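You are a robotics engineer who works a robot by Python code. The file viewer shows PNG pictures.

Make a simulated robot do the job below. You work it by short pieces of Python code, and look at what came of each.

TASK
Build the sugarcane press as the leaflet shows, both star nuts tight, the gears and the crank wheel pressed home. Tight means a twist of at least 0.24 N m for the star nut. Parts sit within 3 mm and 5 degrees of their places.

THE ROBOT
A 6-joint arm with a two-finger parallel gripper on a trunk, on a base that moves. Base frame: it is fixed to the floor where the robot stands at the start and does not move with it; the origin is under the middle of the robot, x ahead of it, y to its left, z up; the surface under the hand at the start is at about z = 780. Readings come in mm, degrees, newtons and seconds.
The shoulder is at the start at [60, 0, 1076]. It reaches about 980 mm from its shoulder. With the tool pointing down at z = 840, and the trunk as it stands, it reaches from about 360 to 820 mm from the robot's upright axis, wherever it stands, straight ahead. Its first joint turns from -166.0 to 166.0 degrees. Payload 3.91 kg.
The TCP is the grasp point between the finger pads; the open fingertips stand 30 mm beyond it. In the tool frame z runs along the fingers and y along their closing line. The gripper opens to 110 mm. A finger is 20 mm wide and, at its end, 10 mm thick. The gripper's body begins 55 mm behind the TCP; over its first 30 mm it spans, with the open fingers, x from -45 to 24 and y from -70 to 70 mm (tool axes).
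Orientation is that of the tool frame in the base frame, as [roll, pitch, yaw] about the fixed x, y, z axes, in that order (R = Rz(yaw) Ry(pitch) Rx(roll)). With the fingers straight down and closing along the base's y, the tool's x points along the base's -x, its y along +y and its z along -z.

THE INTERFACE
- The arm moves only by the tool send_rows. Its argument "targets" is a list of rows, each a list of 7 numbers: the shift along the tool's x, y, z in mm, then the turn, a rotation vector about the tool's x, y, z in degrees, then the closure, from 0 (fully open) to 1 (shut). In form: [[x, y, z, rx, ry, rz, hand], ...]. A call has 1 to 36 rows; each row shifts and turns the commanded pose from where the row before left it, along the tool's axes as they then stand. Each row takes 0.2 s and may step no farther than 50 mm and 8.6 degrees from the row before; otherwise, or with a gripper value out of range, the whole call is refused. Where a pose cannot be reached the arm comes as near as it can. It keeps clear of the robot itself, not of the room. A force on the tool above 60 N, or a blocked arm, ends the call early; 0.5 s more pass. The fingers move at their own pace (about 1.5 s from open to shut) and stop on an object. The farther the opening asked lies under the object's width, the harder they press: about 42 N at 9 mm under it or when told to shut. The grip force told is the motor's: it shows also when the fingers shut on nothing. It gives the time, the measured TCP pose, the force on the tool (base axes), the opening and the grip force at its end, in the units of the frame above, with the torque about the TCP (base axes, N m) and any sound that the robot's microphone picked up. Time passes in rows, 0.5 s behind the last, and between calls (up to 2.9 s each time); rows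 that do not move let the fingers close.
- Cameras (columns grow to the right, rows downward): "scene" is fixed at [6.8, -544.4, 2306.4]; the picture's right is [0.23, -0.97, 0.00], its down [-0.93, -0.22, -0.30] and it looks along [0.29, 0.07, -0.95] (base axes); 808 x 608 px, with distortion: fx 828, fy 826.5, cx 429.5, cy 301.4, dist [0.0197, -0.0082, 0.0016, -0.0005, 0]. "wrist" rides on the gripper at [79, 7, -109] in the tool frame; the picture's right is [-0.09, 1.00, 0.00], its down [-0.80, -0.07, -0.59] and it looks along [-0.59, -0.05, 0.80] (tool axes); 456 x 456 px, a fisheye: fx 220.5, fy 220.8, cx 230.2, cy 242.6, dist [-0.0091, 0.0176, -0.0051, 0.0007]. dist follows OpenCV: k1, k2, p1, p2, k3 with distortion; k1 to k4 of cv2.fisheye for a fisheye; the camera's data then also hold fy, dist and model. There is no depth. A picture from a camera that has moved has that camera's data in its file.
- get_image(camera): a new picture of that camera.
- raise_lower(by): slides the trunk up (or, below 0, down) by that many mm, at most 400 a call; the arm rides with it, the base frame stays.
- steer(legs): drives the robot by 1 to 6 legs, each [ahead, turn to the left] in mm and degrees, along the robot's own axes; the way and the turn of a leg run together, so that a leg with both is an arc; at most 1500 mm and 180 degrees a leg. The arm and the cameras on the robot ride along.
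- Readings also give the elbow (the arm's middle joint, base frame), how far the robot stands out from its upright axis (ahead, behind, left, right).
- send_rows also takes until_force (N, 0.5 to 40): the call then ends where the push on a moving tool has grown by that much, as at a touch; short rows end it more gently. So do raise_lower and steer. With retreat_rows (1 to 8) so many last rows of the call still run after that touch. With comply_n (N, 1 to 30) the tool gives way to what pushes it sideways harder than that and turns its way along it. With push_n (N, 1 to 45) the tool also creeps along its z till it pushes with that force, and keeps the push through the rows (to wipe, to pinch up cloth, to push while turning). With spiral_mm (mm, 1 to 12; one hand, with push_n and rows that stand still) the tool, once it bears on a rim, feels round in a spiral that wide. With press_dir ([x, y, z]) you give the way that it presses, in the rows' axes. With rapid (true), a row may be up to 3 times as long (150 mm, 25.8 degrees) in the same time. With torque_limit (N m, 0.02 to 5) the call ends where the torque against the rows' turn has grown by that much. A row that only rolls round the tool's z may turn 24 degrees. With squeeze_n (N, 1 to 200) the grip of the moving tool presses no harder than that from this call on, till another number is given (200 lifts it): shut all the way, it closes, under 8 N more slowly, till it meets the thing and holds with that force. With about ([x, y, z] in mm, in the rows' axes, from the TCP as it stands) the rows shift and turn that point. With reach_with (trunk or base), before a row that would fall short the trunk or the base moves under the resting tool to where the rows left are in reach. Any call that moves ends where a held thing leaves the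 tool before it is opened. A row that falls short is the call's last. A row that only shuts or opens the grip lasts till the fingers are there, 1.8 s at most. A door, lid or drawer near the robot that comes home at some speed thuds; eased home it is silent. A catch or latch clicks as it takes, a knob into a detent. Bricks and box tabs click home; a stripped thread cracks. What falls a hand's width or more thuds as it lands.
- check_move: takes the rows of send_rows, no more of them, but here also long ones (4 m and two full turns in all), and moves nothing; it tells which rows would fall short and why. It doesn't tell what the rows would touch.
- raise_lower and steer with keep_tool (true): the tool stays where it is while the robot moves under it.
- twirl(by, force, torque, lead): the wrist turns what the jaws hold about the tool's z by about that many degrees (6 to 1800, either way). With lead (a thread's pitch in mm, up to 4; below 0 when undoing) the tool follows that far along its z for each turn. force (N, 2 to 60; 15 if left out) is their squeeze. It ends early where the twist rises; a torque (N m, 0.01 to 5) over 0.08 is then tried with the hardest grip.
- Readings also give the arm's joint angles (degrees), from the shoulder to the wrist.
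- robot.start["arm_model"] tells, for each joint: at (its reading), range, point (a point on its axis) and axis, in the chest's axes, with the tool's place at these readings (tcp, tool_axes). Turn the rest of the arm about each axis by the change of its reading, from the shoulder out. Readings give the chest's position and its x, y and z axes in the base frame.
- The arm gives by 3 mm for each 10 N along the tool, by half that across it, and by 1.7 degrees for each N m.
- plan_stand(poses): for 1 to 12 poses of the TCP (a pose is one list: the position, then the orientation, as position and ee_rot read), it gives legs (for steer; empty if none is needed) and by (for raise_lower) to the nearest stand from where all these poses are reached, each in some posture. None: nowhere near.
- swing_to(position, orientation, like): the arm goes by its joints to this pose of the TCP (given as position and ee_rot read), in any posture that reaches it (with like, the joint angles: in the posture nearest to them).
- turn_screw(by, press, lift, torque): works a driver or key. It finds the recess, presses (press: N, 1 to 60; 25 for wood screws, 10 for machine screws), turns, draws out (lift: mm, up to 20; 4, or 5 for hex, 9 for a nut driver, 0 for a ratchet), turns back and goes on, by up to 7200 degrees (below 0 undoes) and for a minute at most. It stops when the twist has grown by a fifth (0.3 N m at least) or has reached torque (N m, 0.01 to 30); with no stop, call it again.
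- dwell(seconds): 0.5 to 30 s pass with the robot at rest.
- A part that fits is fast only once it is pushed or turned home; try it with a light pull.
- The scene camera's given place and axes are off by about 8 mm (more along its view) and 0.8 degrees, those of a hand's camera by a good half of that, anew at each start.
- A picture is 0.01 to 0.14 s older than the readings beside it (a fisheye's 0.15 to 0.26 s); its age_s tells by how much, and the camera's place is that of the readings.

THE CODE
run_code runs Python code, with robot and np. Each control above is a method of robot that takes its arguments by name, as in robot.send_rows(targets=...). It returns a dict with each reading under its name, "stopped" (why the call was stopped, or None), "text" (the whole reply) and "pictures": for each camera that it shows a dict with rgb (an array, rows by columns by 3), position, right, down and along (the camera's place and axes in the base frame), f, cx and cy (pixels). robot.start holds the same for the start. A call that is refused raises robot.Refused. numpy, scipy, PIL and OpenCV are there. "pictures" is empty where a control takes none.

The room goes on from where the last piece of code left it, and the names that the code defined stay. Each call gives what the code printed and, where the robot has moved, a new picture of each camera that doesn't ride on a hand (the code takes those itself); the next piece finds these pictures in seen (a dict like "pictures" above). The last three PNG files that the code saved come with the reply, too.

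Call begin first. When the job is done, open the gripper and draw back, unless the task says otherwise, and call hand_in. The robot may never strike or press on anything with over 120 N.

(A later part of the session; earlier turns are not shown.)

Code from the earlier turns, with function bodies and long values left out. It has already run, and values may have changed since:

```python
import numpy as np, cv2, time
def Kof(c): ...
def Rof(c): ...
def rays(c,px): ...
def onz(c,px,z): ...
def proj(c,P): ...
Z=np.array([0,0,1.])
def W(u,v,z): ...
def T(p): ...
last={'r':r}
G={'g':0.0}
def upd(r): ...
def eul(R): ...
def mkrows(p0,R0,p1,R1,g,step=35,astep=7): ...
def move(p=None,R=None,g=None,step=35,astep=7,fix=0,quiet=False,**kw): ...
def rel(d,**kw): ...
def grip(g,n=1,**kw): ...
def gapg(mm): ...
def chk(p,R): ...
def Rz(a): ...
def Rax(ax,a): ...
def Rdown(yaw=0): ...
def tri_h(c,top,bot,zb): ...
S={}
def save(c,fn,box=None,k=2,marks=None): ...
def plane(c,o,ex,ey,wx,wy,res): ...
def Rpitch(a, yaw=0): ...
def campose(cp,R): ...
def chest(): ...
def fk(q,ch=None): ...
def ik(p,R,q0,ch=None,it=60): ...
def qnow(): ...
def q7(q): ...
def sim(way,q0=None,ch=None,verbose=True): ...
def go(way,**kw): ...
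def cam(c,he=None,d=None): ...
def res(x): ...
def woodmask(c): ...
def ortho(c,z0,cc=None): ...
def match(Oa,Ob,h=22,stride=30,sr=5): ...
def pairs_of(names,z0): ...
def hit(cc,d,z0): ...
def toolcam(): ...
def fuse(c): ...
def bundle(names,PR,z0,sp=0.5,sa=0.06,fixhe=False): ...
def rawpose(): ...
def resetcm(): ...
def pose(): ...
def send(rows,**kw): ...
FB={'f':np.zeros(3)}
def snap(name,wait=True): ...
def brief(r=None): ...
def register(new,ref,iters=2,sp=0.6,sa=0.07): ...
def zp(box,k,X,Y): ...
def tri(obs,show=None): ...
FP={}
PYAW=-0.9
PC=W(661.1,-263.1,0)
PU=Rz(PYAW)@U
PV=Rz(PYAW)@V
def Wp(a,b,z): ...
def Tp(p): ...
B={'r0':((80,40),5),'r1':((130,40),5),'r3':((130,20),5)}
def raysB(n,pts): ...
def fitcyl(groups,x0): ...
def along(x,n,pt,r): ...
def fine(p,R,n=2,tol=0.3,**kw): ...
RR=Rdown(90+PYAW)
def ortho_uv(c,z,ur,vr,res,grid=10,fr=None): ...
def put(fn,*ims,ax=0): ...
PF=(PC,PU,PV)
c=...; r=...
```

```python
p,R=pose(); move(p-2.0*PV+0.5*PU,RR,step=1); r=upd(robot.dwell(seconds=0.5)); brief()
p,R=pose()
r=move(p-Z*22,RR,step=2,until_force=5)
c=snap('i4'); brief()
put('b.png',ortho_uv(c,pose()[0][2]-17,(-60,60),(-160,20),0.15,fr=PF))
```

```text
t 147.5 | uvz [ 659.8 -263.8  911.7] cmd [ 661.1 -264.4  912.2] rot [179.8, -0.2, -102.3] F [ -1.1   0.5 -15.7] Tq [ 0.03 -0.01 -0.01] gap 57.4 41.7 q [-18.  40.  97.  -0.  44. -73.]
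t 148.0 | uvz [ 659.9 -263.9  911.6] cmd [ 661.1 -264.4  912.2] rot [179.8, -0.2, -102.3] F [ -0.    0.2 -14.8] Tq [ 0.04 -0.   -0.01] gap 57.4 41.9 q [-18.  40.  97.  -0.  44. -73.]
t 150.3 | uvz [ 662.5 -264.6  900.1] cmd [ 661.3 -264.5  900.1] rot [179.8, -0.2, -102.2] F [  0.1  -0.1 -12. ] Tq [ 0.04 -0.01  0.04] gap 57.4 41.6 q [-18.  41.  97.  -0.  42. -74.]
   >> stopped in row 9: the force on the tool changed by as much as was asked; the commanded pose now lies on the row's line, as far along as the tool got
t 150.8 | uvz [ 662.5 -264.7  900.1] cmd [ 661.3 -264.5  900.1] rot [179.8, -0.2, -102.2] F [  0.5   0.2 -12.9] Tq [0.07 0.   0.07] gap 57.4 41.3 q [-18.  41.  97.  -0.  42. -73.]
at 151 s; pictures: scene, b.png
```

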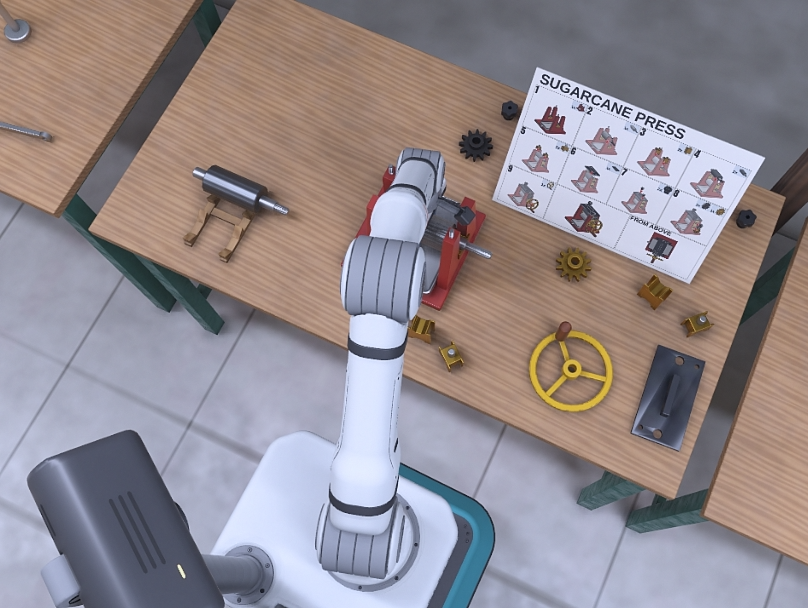

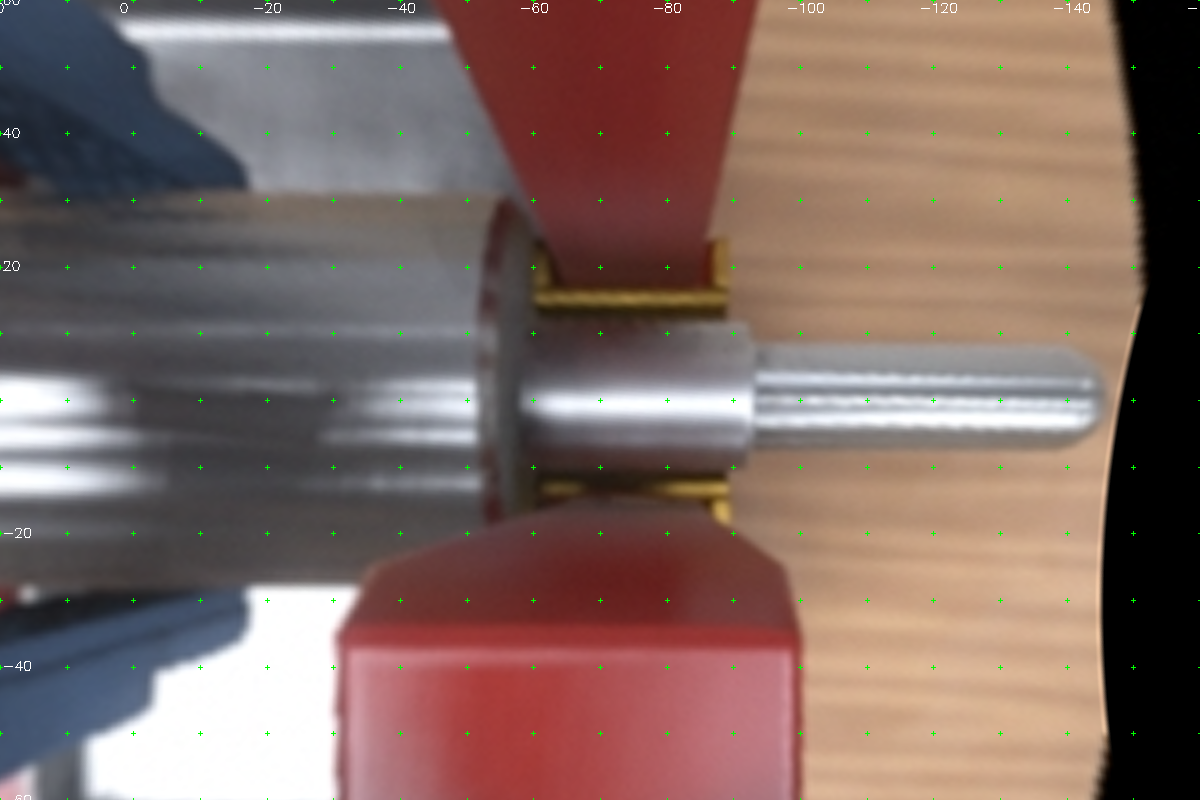

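```python
for i in range(4):
    p,R=pose(); send([[0,0,1.2,0,0,0,1.0]]); r=upd(robot.dwell(seconds=0.5)); brief()
    if r['mean force'][2]>-2: break
```

```text
t 151.9 | uvz [ 661.7 -265.5  898.9] cmd [ 661.4 -264.6  898.3] rot [179.8, -0.3, -102.2] F [ -0.1   0.6 -11. ] Tq [-0.13  0.03 -0.04] gap 57.4 41.7 q [-17.  41.  97.  -0.  42. -73.]
t 152.6 | uvz [ 661.6 -265.5  898.9] cmd [ 661.4 -264.7  897. ] rot [179.9, -0.3, -102.0] F [ 0.6  1.  -7.4] Tq [-0.01 -0.01  0.11] gap 57.4 41.4 q [-17.  41.  97.  -0.  42. -73.]
t 153.6 | uvz [ 661.6 -265.5  898.9] cmd [ 661.4 -264.7  895.8] rot [179.9, -0.3, -102.0] F [ 1.3  1.3 -4.9] Tq [-0.02 -0.    0.08] gap 57.4 41.7 q [-17.  41.  97.  -0.  42. -73.]
t 154.4 | uvz [ 661.6 -265.5  898.9] cmd [ 661.4 -264.8  894.8] rot [179.9, -0.3, -102.0] F [ 2.1  1.7 -4.5] Tq [-0.03 -0.03  0.13] gap 57.4 41.7 q [-17.  41.  97.  -0.  42. -73.]
at 154 s; pictures: scene
```

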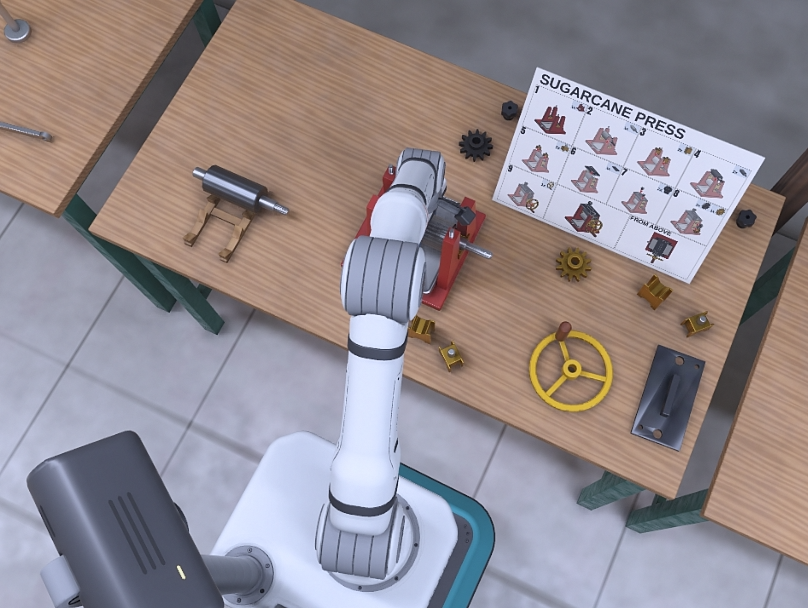

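```python
send([[0,0,-1.5,0,0,0,1.0]])
grip(gapg(80)); FB['f']=np.zeros(3); resetcm()
p,R=pose()
r=move(p+Z*60,RR,step=10,until_force=8)
c=snap('i5')
put('a.png',ortho_uv(c,882,(-60,60),(-160,100),0.2,fr=PF))
go([(Wp(0,0,1075),RR),(W(540,-400,1075),Rdown(0)),(W(545,-440,900),Rdown(0))],g=0)
c=snap('b0'); save(c,'b.png')
```

```text
t 156.7 | uvz [ 662.4 -265.9  899.5] cmd [ 661.4 -264.9  896.5] rot [-179.8, 0.0, -102.6] F [ 0.6  0.4 -2.1] Tq [0.02 0.   0.01] gap 80.1 0.0 q [-17.  41.  97.  -0.  42. -73.]
t 159.5 | uvz [ 660.4 -264.6  956.4] cmd [ 661.4 -265.2  957.9] rot [-179.8, 0.0, -102.6] F [0.5 0.3 0.4] Tq [ 0.02  0.02 -0.01] gap 80.1 0.0 q [-18.  36.  96.  -0.  48. -73.]
t 161.3 | uvz [ 662.4 -262.8 1074.2] cmd [ 661.7 -263.  1074.7] rot [179.5, 0.2, -102.6] F [ 0.4  0.2 -1. ] Tq [ 0.01 -0.02  0.01] gap 110.0 0.1 q [-17.  28.  89.   0.  64. -73.]
t 164.5 | uvz [ 537.3 -400.  1073.8] cmd [ 538.1 -400.  1074.1] rot [-180.0, 0.1, 168.5] F [-0.3  0.5 -0.7] Tq [-0.    0.02  0.01] gap 110.0 0.0 q [ -4.   9. 117.   0.  54.   2.]
t 166.2 | uvz [ 545.  -441.5  899.8] cmd [ 545.  -440.9  899.9] rot [-180.0, 0.1, 168.6] F [-0.2 -0.4 -0.5] Tq [ 0.01 -0.05 -0.02] gap 110.0 0.1 q [  1.  28. 124.   0.  28.  -4.]
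at 167 s; pictures: scene, a.png, b.png
```

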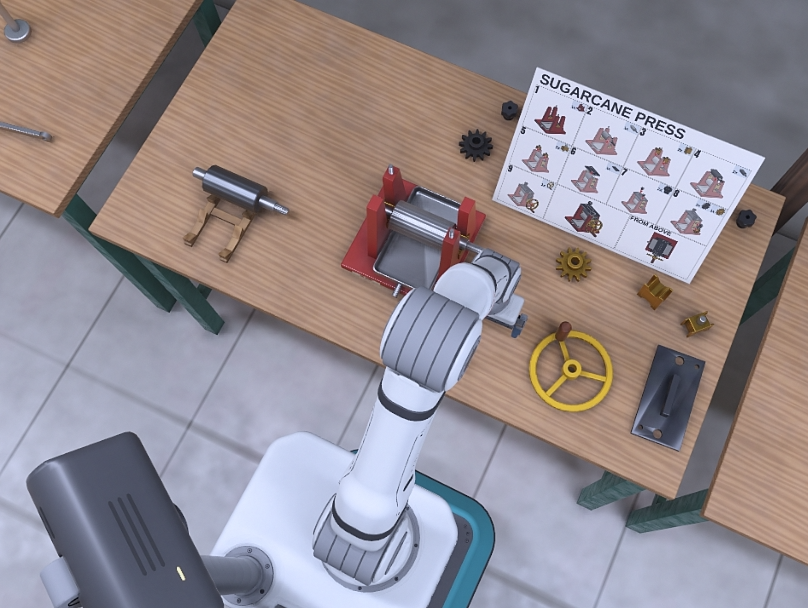

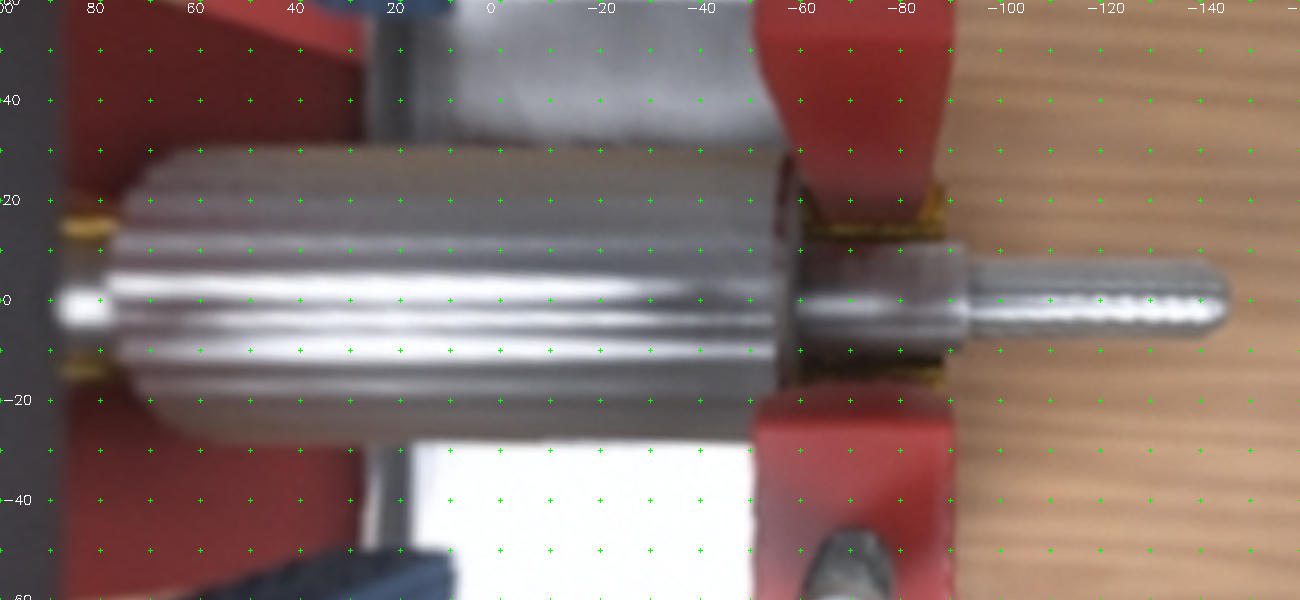

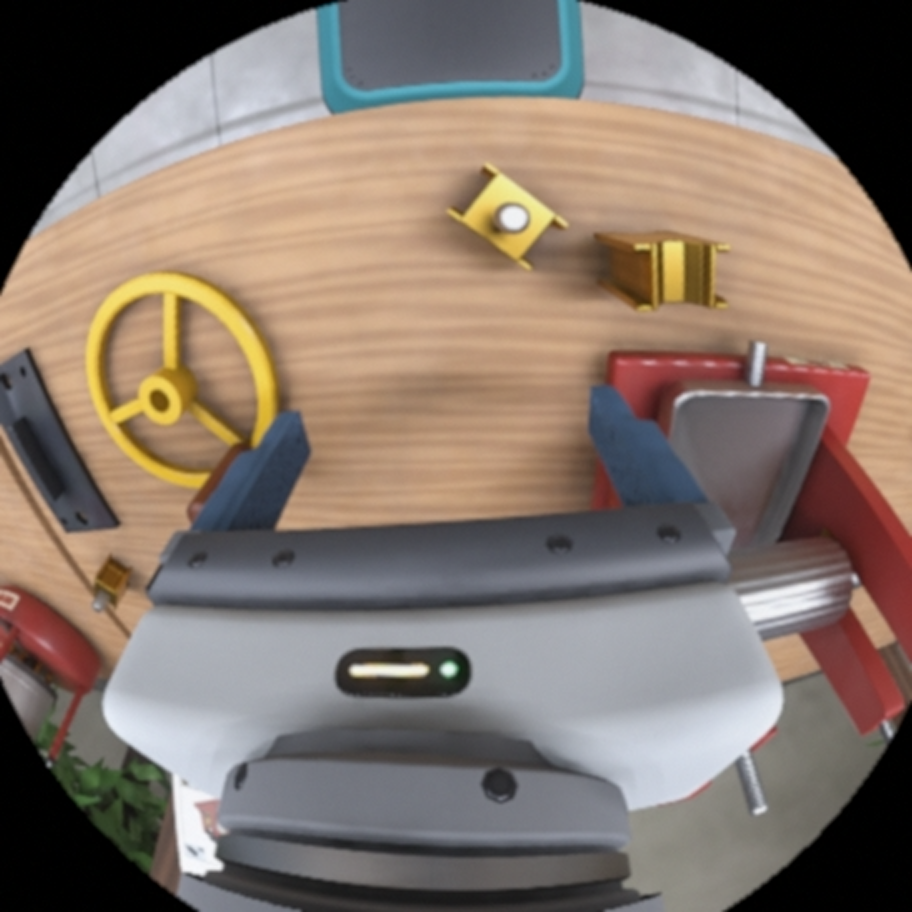

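```python
views=[((555,-440,860),Rdown(0)),((480,-400,880),Rdown(-70)),((480,-330,885),Rdown(85)),((470,-480,860),Rdown(-90))]
for i,(p,R) in enumerate(views):
    if i==2: go([(W(470,-400,900),Rdown(0))],quiet=True)
    if i==3: go([(W(470,-420,900),Rdown(0))],quiet=True)
    go([(W(*p),R)]); snap('b%d'%(i+1))
bn=['b%d'%i for i in range(5)]
register(bn,['c10','p0','c4'])
def crop(n,P,h=45,k=7):
    c=cam(S[n]); x,y=proj(c,P)[0].round().astype(int); x=int(np.clip(x,h,456-h)); y=int(np.clip(y,h,456-h)); B[n]=((x-h,y-h),k)
    return cv2.resize(c['rgb'][y-h:y+h,x-h:x+h],None,fx=k,fy=k,interpolation=cv2.INTER_CUBIC)
a=[crop(n,W(502,-340,815),50,7) for n in bn[1:]]
put('a.png',np.hstack(a[:2]),np.hstack(a[2:]))
BA=dict(B)
a=[crop(n,W(472,-415,805),50,7) for n in bn[1:]]
put('b.png',np.hstack(a[:2]),np.hstack(a[2:]))
BB=dict(B)
```

```text
t 167.6 | uvz [ 554.1 -438.5  858.8] cmd [ 554.6 -439.5  859.6] rot [-180.0, 0.0, 168.7] F [-0.5  0.7 -0.2] Tq [ 0.02 -0.01  0.  ] gap 110.0 0.0 q [  1.  34. 122.   0.  24.  -3.]
t 170.7 | uvz [ 481.5 -401.6  880.9] cmd [ 480.9 -400.9  880.5] rot [179.8, 0.3, 98.7] F [ 0.1  0.1 -0.6] Tq [-0.    0.01  0.  ] gap 110.0 0.1 q [ -4.  25. 135.  -0.  20.  73.]
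t 176.7 | uvz [ 479.8 -330.   884.2] cmd [ 479.9 -330.   884.5] rot [179.9, 0.0, -106.5] F [ 0.1  0.5 -0.6] Tq [-0.    0.01 -0.03] gap 110.0 0.1 q [-15.  25. 133.   0.  21. -72.]
t 183.2 | uvz [ 470.8 -479.6  860. ] cmd [ 470.5 -479.7  860. ] rot [-179.9, -0.1, 78.6] F [ 0.4 -0.3  0.1] Tq [-0.01 -0.   -0.01] gap 110.0 0.0 q [  8.  28. 136.   0.  16.  80.]
b0 195 [-0.25  0.46 -0.17] [ 0.03  0.02 -0.08]
b1 132 [-0.49 -0.5  -0.36] [-0.01  0.03 -0.08]
b2 85 [-0.56  0.61 -0.03] [ 0.03 -0.01  0.09]
b3 145 [-0.15 -0.41  0.16] [-0.    0.02  0.04]
b4 163 [ 0.06  0.1  -0.77] [-0.01  0.04  0.02]
at 184 s; pictures: scene, a.png, b.png
```

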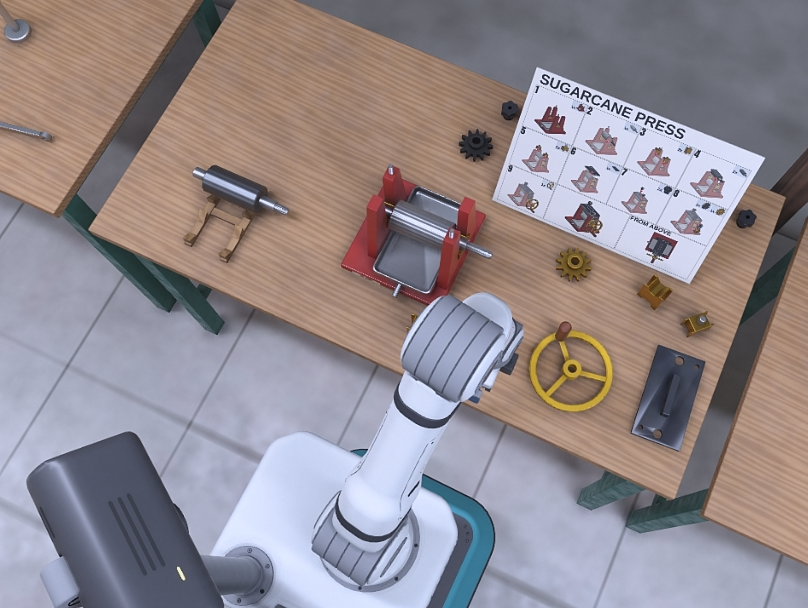

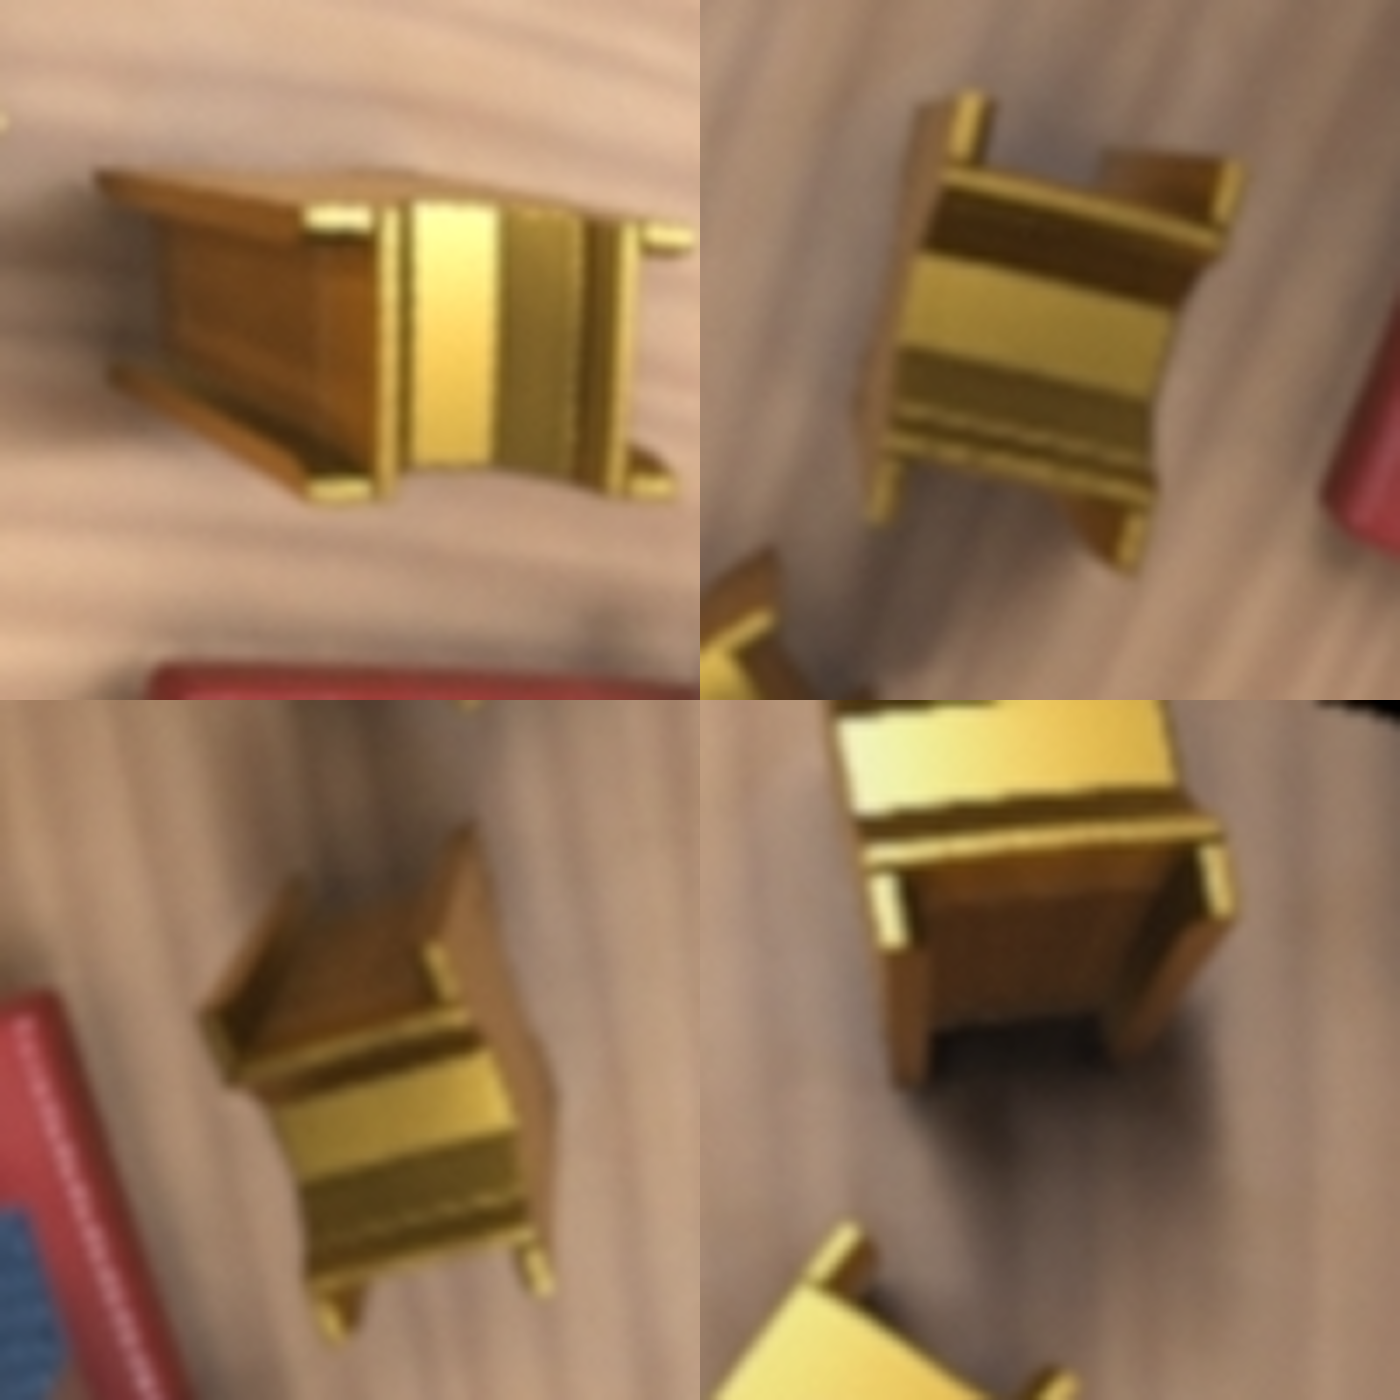

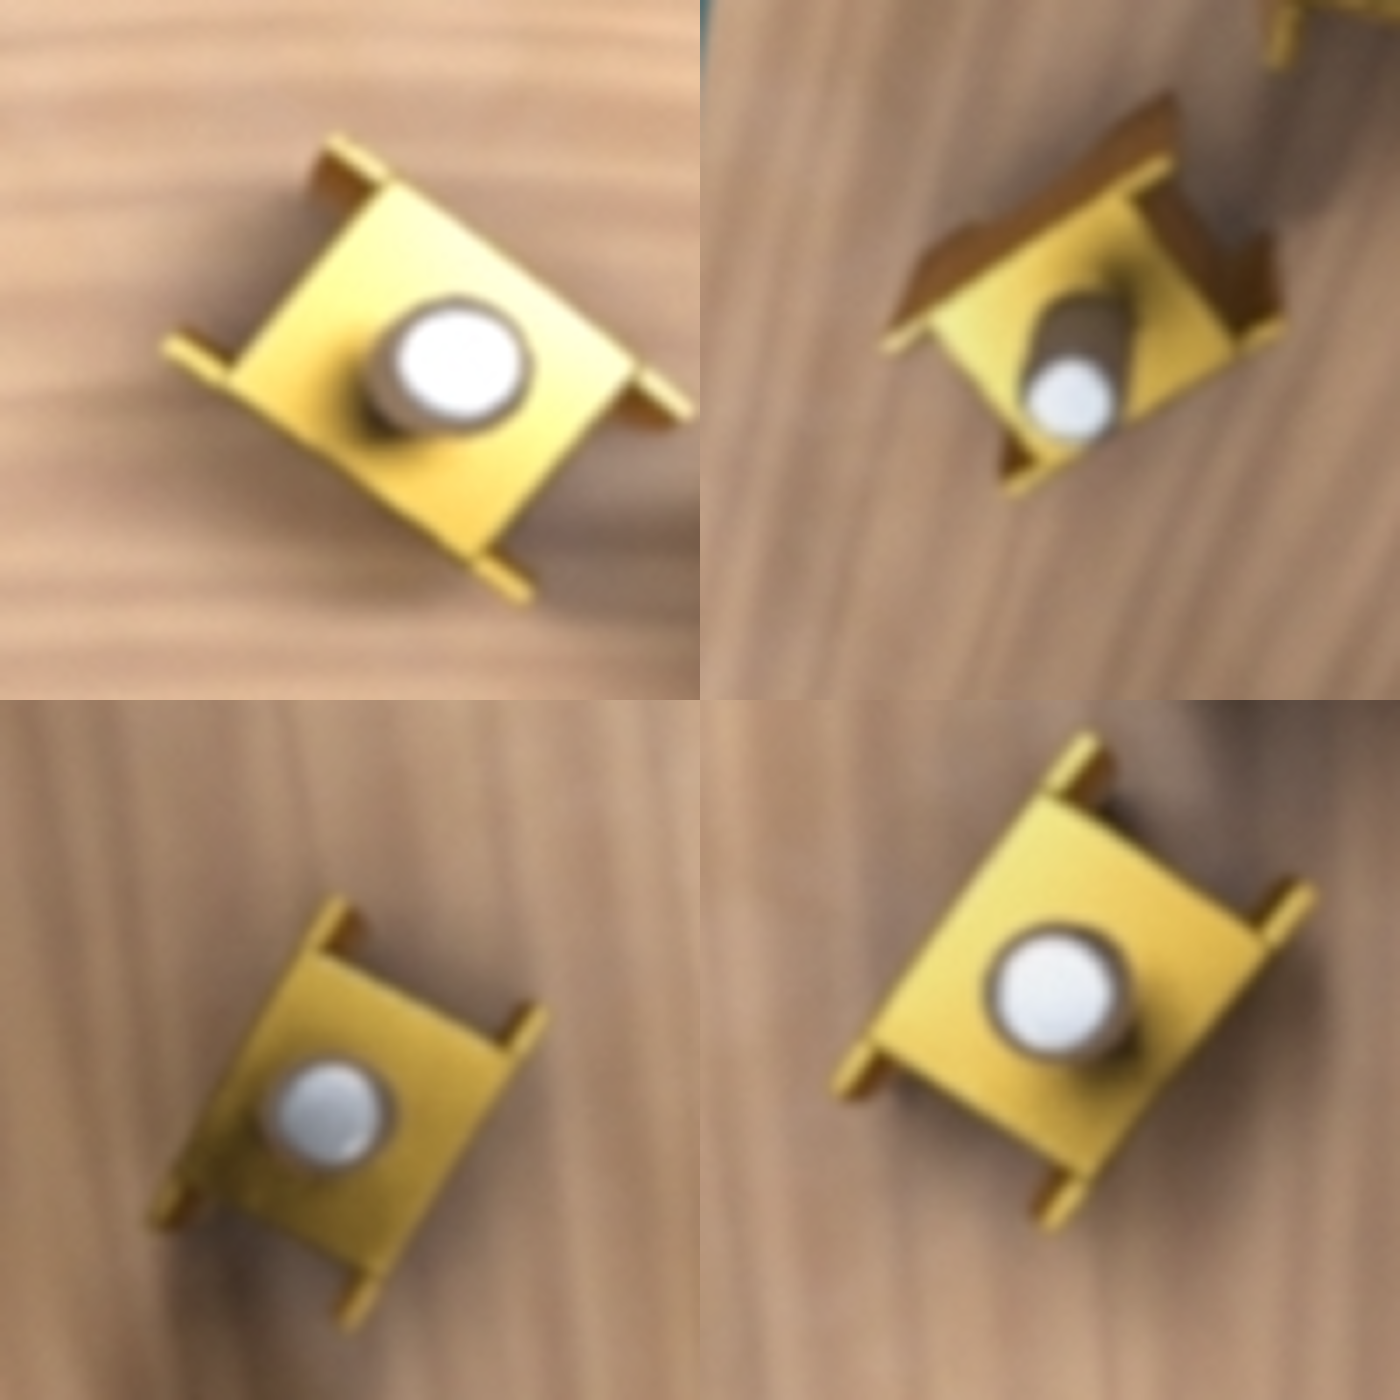

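```python
def triq(ns,Bx,pts,show=''):
    return tri([(n,zp(*Bx[n],p[0]%700,p[1]%700)) for n,p in zip(ns,pts) if p],show)
def blockfit(t): # tips: t0,t1 at one end, t2,t3 at the other (t0-t3 one flange face)
    t=T(np.array(t)); c=t.mean(0); d=(t[2]+t[3]-t[0]-t[1])/2; w=(t[1]+t[2]-t[0]-t[3])/2
    ang=np.degrees(np.arctan2(d[1],d[0])); print('centre',c,'long dir',ang,'len',np.linalg.norm(d),'wid',np.linalg.norm(w),'cross dir',np.degrees(np.arctan2(w[1],w[0]))); return c,ang
ns=bn[1:]
tA=[triq(ns,BA,p,'A') for p in ([(305,217),(877,523),(430,945),(897,947)],[(308,488),(1125,570),(208,1015),(1222,912)],[(675,487),(1235,162),(340,1340),None],[(693,240),(972,92),(545,1295),None])]
cA,aA=blockfit(tA)
tB=[triq(ns,BB,p,'B') for p in ([(330,138),(885,349),(543,1008),(840,1092)],[(163,345),(1008,493),(340,897),(1048,1227)],[(532,598),(1285,324),(157,1222),(1310,887)],[(695,413),(1170,160),(347,1328),(1090,735)])]
cB,aB=blockfit(tB)
pinB=triq(ns,BB,[(460,363),(1070,398),(328,1112),(1055,995)],'pinB')
go([(W(480,-500,950),Rdown(-60)),(W(660,-700,950),Rdown(0))],quiet=True)
views=[((760,-740,915),Rdown(0)),((730,-790,900),Rdown(-60)),((720,-720,900),Rdown(80)),((700,-770,895),Rdown(-10))]
for i,(p,R) in enumerate(views):
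    go([(W(*p),R)]); snap('d%d'%i)
dn=['d%d'%i for i in range(4)]
register(dn,['c2','c9','c8','p1'])
a=[crop(n,W(752,-712,815),50,7) for n in dn]
put('a.png',np.hstack(a[:2]),np.hstack(a[2:])); BC=dict(B)
a=[crop(n,W(728,-808,805),50,7) for n in dn]
put('b.png',np.hstack(a[:2]),np.hstack(a[2:])); BD=dict(B)
```

```text
A [ 485.3 -360.1  841.9] res [0.2 0.  0.1 0.2]
A [ 511.8 -357.3  841.2] res [0.2 0.3 0.2 0.1]
A [ 508.1 -312.2  841.2] res [0.4 0.2 0.5]
A [ 481.5 -314.2  841.5] res [0.3 0.  0.3]
centre [ 496.66 -335.95  841.43] long dir 94.72343036830988 len 45.602929110940295 wid 26.62150310656362 cross dir 5.200414513225268
B [ 449.4 -416.2  813.4] res [0.3 0.2 0.2 0.6]
B [ 469.8 -434.1  812.8] res [0.2 0.2 0.4 0.6]
B [ 499.1 -399.2  813.8] res [0.4 0.5 1.1 0.4]
B [ 479.  -381.4  814.2] res [0.3 0.3 0.5 0.1]
centre [ 474.33 -407.73  813.54] long dir 49.82858720146407 len 45.663345427008316 wid 26.939581625340487 cross dir -41.38280168592321
pinB [ 474.2 -407.8  832.7] res [0.3 0.1 0.3 0.1]
t 188.8 | uvz [ 756.6 -739.3  915.9] cmd [ 758.3 -739.7  915.4] rot [-179.8, 0.2, 168.5] F [-0.2  0.5 -0.1] Tq [-0.   -0.03  0.02] gap 110.0 0.0 q [ 25.  60.  55.  -0.  64. -26.]
t 191.6 | uvz [ 731.5 -788.5  899.6] cmd [ 730.8 -789.2  899.8] rot [-179.9, 0.2, 108.3] F [ 0.2  0.1 -0.2] Tq [-0.02  0.01  0.01] gap 110.0 0.1 q [29. 62. 54. -0. 64. 29.]
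t 196.7 | uvz [ 720.3 -720.7  901.3] cmd [ 720.3 -720.5  901.1] rot [-180.0, 0.1, -111.3] F [-0.   0.1  0.2] Tq [-0.03 -0.03 -0.05] gap 110.0 0.1 q [  25.   54.   69.    0.   56. -107.]
t 200.3 | uvz [ 700.2 -768.6  895.7] cmd [ 700.1 -769.   895.5] rot [-180.0, 0.1, 158.3] F [-0.1 -0.2  0.6] Tq [ 0.   -0.01  0.02] gap 110.0 0.0 q [ 29.  56.  68.   0.  57. -21.]
d0 185 [-0.39 -0.62  0.13] [-0.05  0.01 -0.03]
d1 139 [-0.78  0.71  0.24] [0.03 0.04 0.1 ]
d2 133 [-0.12  0.2  -0.14] [0.03 0.01 0.08]
d3 166 [-0.25 -0.16  0.11] [ 0.01  0.   -0.05]
at 201 s; pictures: scene, a.png, b.png
```

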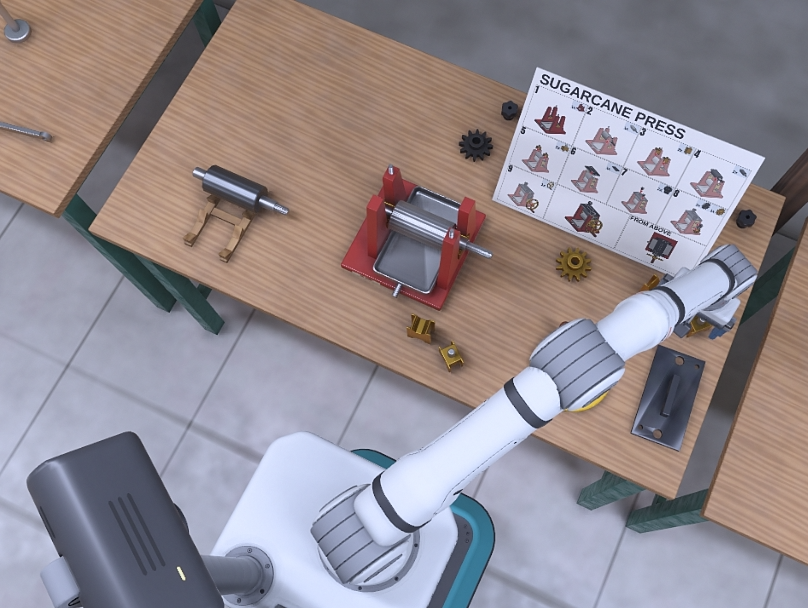

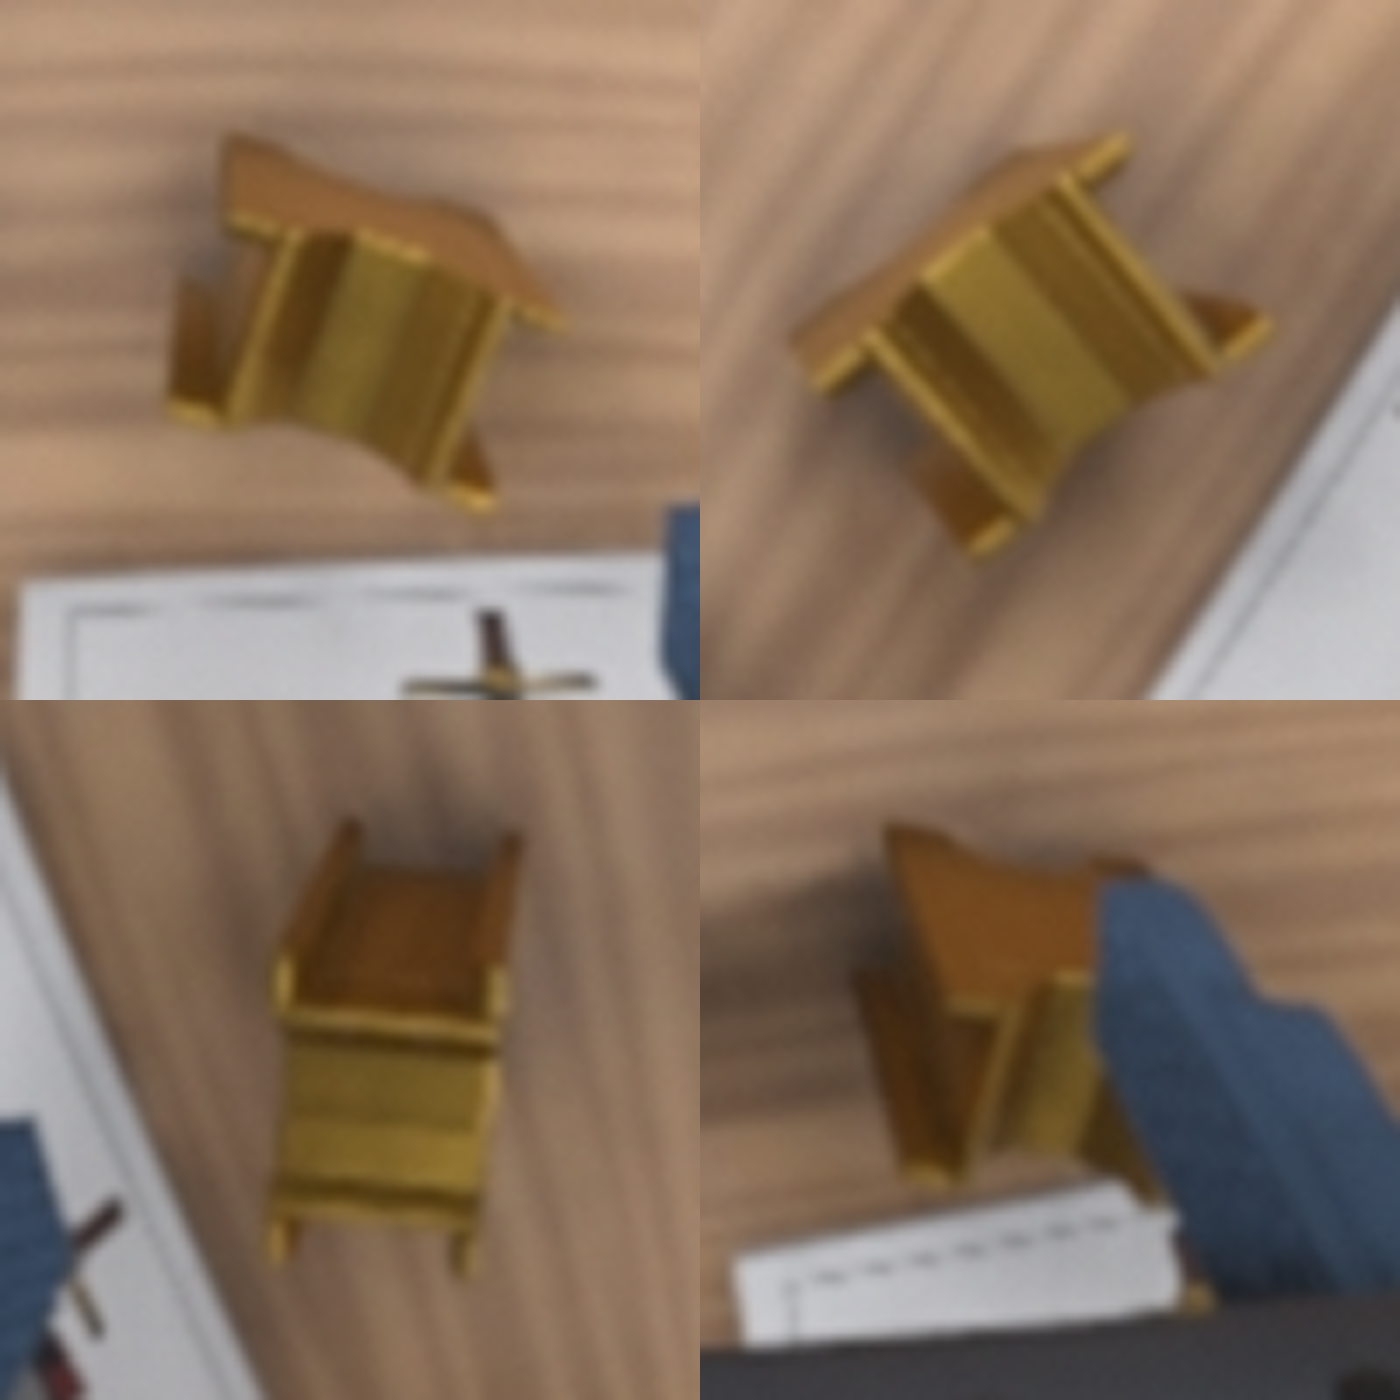

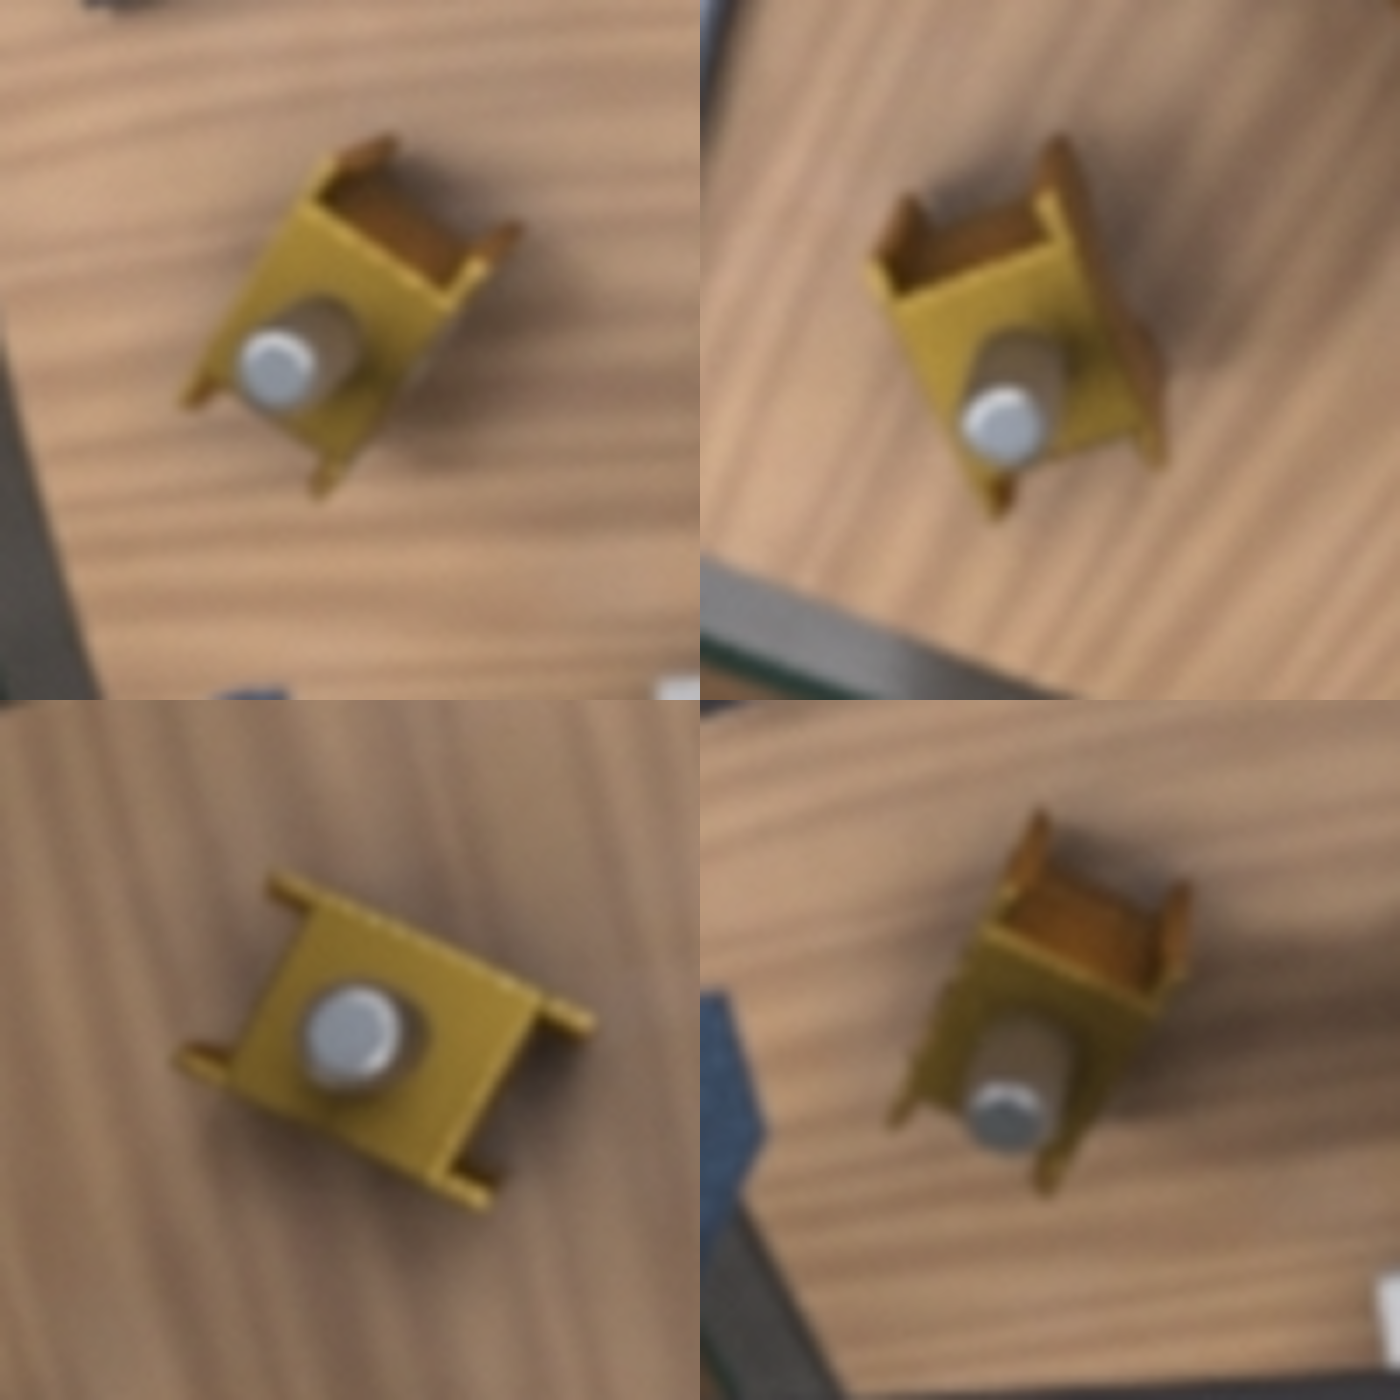

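```python
tC=[triq(dn,BC,p,'C') for p in ([(226,217),(815,388),(497,965),(945,1003)],[(168,407),(978,552),(285,955),(900,1170)],[(490,506),(1272,322),(274,1262),None],[(566,325),(1128,140),(465,1273),None])]
cC,aC=blockfit(tC)
tD=[triq(dn,BD,p,'D') for p in ([(333,168),(872,260),(593,1024),(1012,885)],[(485,262),(1043,195),(490,1205),(1180,962)],[(316,497),(1159,468),(175,1058),(1045,1195)],[(183,407),(995,520),(272,880),(893,1128)])]
cD,aD=blockfit(tD)
pinD=triq(dn,BD,[(275,367),(1002,425),(352,1032),(1005,1115)],'pinD')
def toolview(c,z,xr,yr,res,grid=10):
    # picture on the plane z (tool frame); up = tool +x, right = tool +y
    tc=toolcam(); tc['rgb']=c['rgb']
    im=plane(tc,np.array([0,0,z]),np.array([0,1.,0]),np.array([-1.,0,0]),yr,(-xr[1],-xr[0]),res).copy()
    for x in range(int(np.ceil(xr[0]/grid))*grid,int(xr[1])+1,grid):
        for y in range(int(np.ceil(yr[0]/grid))*grid,int(yr[1])+1,grid):
            cv2.drawMarker(im,(int(round((y-yr[0])/res)),int(round((xr[1]-x)/res))),(0,255,0),cv2.MARKER_CROSS,5,1)
        cv2.putText(im,str(x),(2,int((xr[1]-x)/res)+4),0,0.45,(255,255,255),1)
    for y in range(int(np.ceil(yr[0]/grid))*grid,int(yr[1])+1,grid): cv2.putText(im,str(y),(int((y-yr[0])/res)-10,12),0,0.45,(255,255,255),1)
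    return im
RC=Rdown(aC)
go([(W(cC[0],cC[1],900),RC)],g=gapg(50))
r=move(W(cC[0],cC[1],849.5),RC,step=8,until_force=5)
fine(W(cC[0],cC[1],849.5),RC)
c=snap('g0')
put('a.png',toolview(c,8,(-35,45),(-40,40),0.1))
```

```text
C [ 724.  -729.   840.9] res [0.1 0.5 0.3 0.5]
C [ 749.2 -738.3  840. ] res [0.3 1.  0.6 1. ]
C [ 766.4 -695.8  840.4] res [0.5 0.4 0.1]
C [ 741.9 -685.3  837.4] res [0.2 0.2 0.1]
centre [ 745.39 -712.1   839.67] long dir 67.80466888923003 len 46.54982917177379 wid 26.818867441096472 cross dir -21.774962107185466
D [ 697.3 -802.3  812.3] res [0.9 0.4 0.8 0.1]
D [ 715.8 -782.8  812.3] res [0.4 0.3 0.2 0.2]
D [ 748.3 -815.4  813.2] res [0.3 0.2 0.1 0.1]
D [ 729.3 -833.5  814.6] res [0.3 0.2 0.2 0.3]
centre [ 722.69 -808.47  813.09] long dir -44.72753511926912 len 45.37913003315097 wid 26.589023606111045 cross dir 45.037041315239534
pinD [ 722.4 -808.9  832.7] res [0.3 0.3 0.4 0.2]
t 203.7 | uvz [ 743.9 -709.2  897.7] cmd [ 744.4 -710.2  898.5] rot [179.9, -0.1, -123.7] F [-1.4 -0.4  0.5] Tq [ 0.   -0.01 -0.02] gap 49.9 0.0 q [ 23.  57.  64.  -0.  59. -93.]
t 206.2 | uvz [ 744.8 -713.7  850.8] cmd [ 745.2 -712.8  850. ] rot [179.9, -0.1, -123.7] F [ 1.1  0.2 -0.9] Tq [-0.02  0.03  0.04] gap 49.9 0.1 q [ 23.  62.  63.  -0.  56. -93.]
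t 207.3 | uvz [ 746.9 -712.5  848.9] cmd [ 745.8 -712.2  849.4] rot [179.9, -0.1, -123.6] F [-0.5 -1.   0.3] Tq [0.01 0.01 0.03] gap 49.9 0.0 q [ 23.  62.  63.  -0.  56. -93.]
at 208 s; pictures: scene, a.png
```

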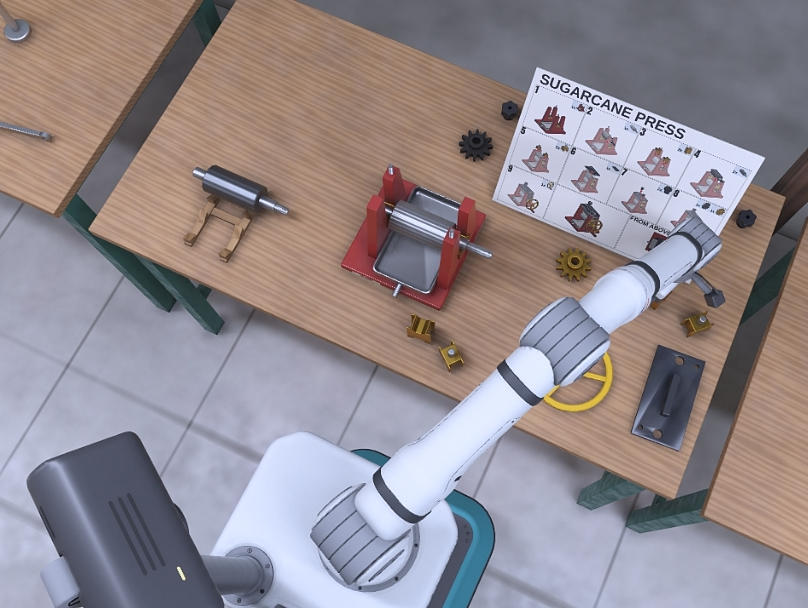

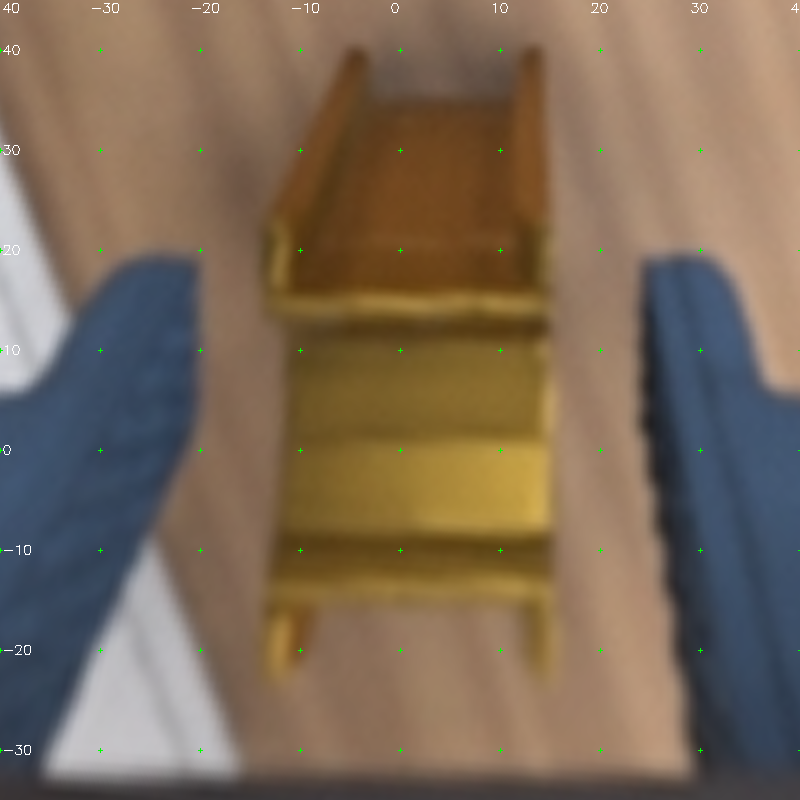

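```python
send([[0,0.8,0,0,0,0,G['g']]])
grip(1.0); c=snap('g1')
rel((0,0,30),step=10); c=snap('g2'); brief()
put('a.png',toolview(S['g1'],8,(-35,45),(-30,30),0.1),toolview(S['g2'],8,(-35,45),(-30,30),0.1),ax=1)
FB['f']=np.array([0,0,last['r']['mean force'][2]])
RL=Rdown(180+PYAW)
go([(W(700,-690,1000),RC),(W(650,-560,1100),Rdown(90)),(Wp(0,74.3,1100),Rdown(130)),(Wp(0,74.3,1095),RL)],step=30)
r=move(Wp(0,74.3,1058),RL,step=6,until_force=4); fine(Wp(0,74.3,1058),RL)
c=snap('g3')
save(c,'b.png',(140,60,330,270),6,proj(c,[FP[k] for k in FP if k[0]=='L']))
```

```text
t 209.1 | uvz [ 746.4 -711.9  848.8] cmd [ 745.3 -711.9  849.3] rot [179.8, -0.1, -123.7] F [-0.4  0.1  0.5] Tq [0.02 0.01 0.  ] gap 28.9 42.0 q [ 23.  62.  63.  -0.  56. -93.]
t 210.7 | uvz [ 746.2 -711.8  878.8] cmd [ 745.4 -711.9  879.4] rot [179.8, -0.1, -123.7] F [ 0.4 -0.2 -4.1] Tq [ 0.04  0.03 -0.03] gap 28.9 41.9 q [ 23.  59.  63.  -0.  58. -93.]
t 211.2 | uvz [ 746.1 -711.8  879. ] cmd [ 745.4 -711.9  879.4] rot [179.8, -0.1, -123.7] F [ 0.2  0.1 -3.5] Tq [-0.02  0.02  0.  ] gap 28.9 42.3 q [ 23.  59.  63.  -0.  58. -93.]
t 212.9 | uvz [ 698.7 -688.2 1001.5] cmd [ 699.6 -689.4 1000.5] rot [-180.0, 0.0, -123.6] F [-0.1  1.2 -3.7] Tq [ 0.03 -0.03 -0.04] gap 28.9 41.7 q [ 23.  42.  75.   0.  62. -93.]
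t 214.6 | uvz [ 649.7 -561.9 1099.3] cmd [ 649.8 -560.9 1099.7] rot [-179.7, 0.0, -101.7] F [ 0.2  0.  -3. ] Tq [0.02 0.02 0.04] gap 28.9 41.8 q [  13.   24.   90.    0.   65. -105.]
t 217.7 | uvz [ 661.6 -187.7 1098.6] cmd [ 661.8 -187.9 1098.9] rot [-179.8, 0.1, -61.2] F [ 0.2  0.1 -2.7] Tq [-0.    0.01  0.  ] gap 28.9 42.4 q [ -25.   30.   81.    0.   68. -107.]
t 219.6 | uvz [ 661.7 -190.  1094.7] cmd [ 661.9 -189.5 1094.8] rot [179.7, -0.1, -12.7] F [-0.5 -0.3 -3.8] Tq [-0.02 -0.    0.05] gap 28.9 41.8 q [ -24.   30.   81.   -0.   68. -156.]
t 221.5 | uvz [ 662.3 -189.7 1057.3] cmd [ 662.3 -189.1 1057.7] rot [179.8, 0.0, -12.3] F [-1.1 -0.3 -3.3] Tq [ 0.03  0.02 -0.06] gap 28.9 41.9 q [ -24.   32.   84.   -0.   64. -156.]
t 221.8 | uvz [ 662.4 -189.6 1057.4] cmd [ 662.3 -189.  1057.8] rot [179.8, 0.0, -12.3] F [-0.1 -0.  -3.7] Tq [ 0.02  0.   -0.01] gap 28.9 42.4 q [ -24.   32.   84.   -0.   64. -156.]
at 222 s; pictures: scene, a.png, b.png
```

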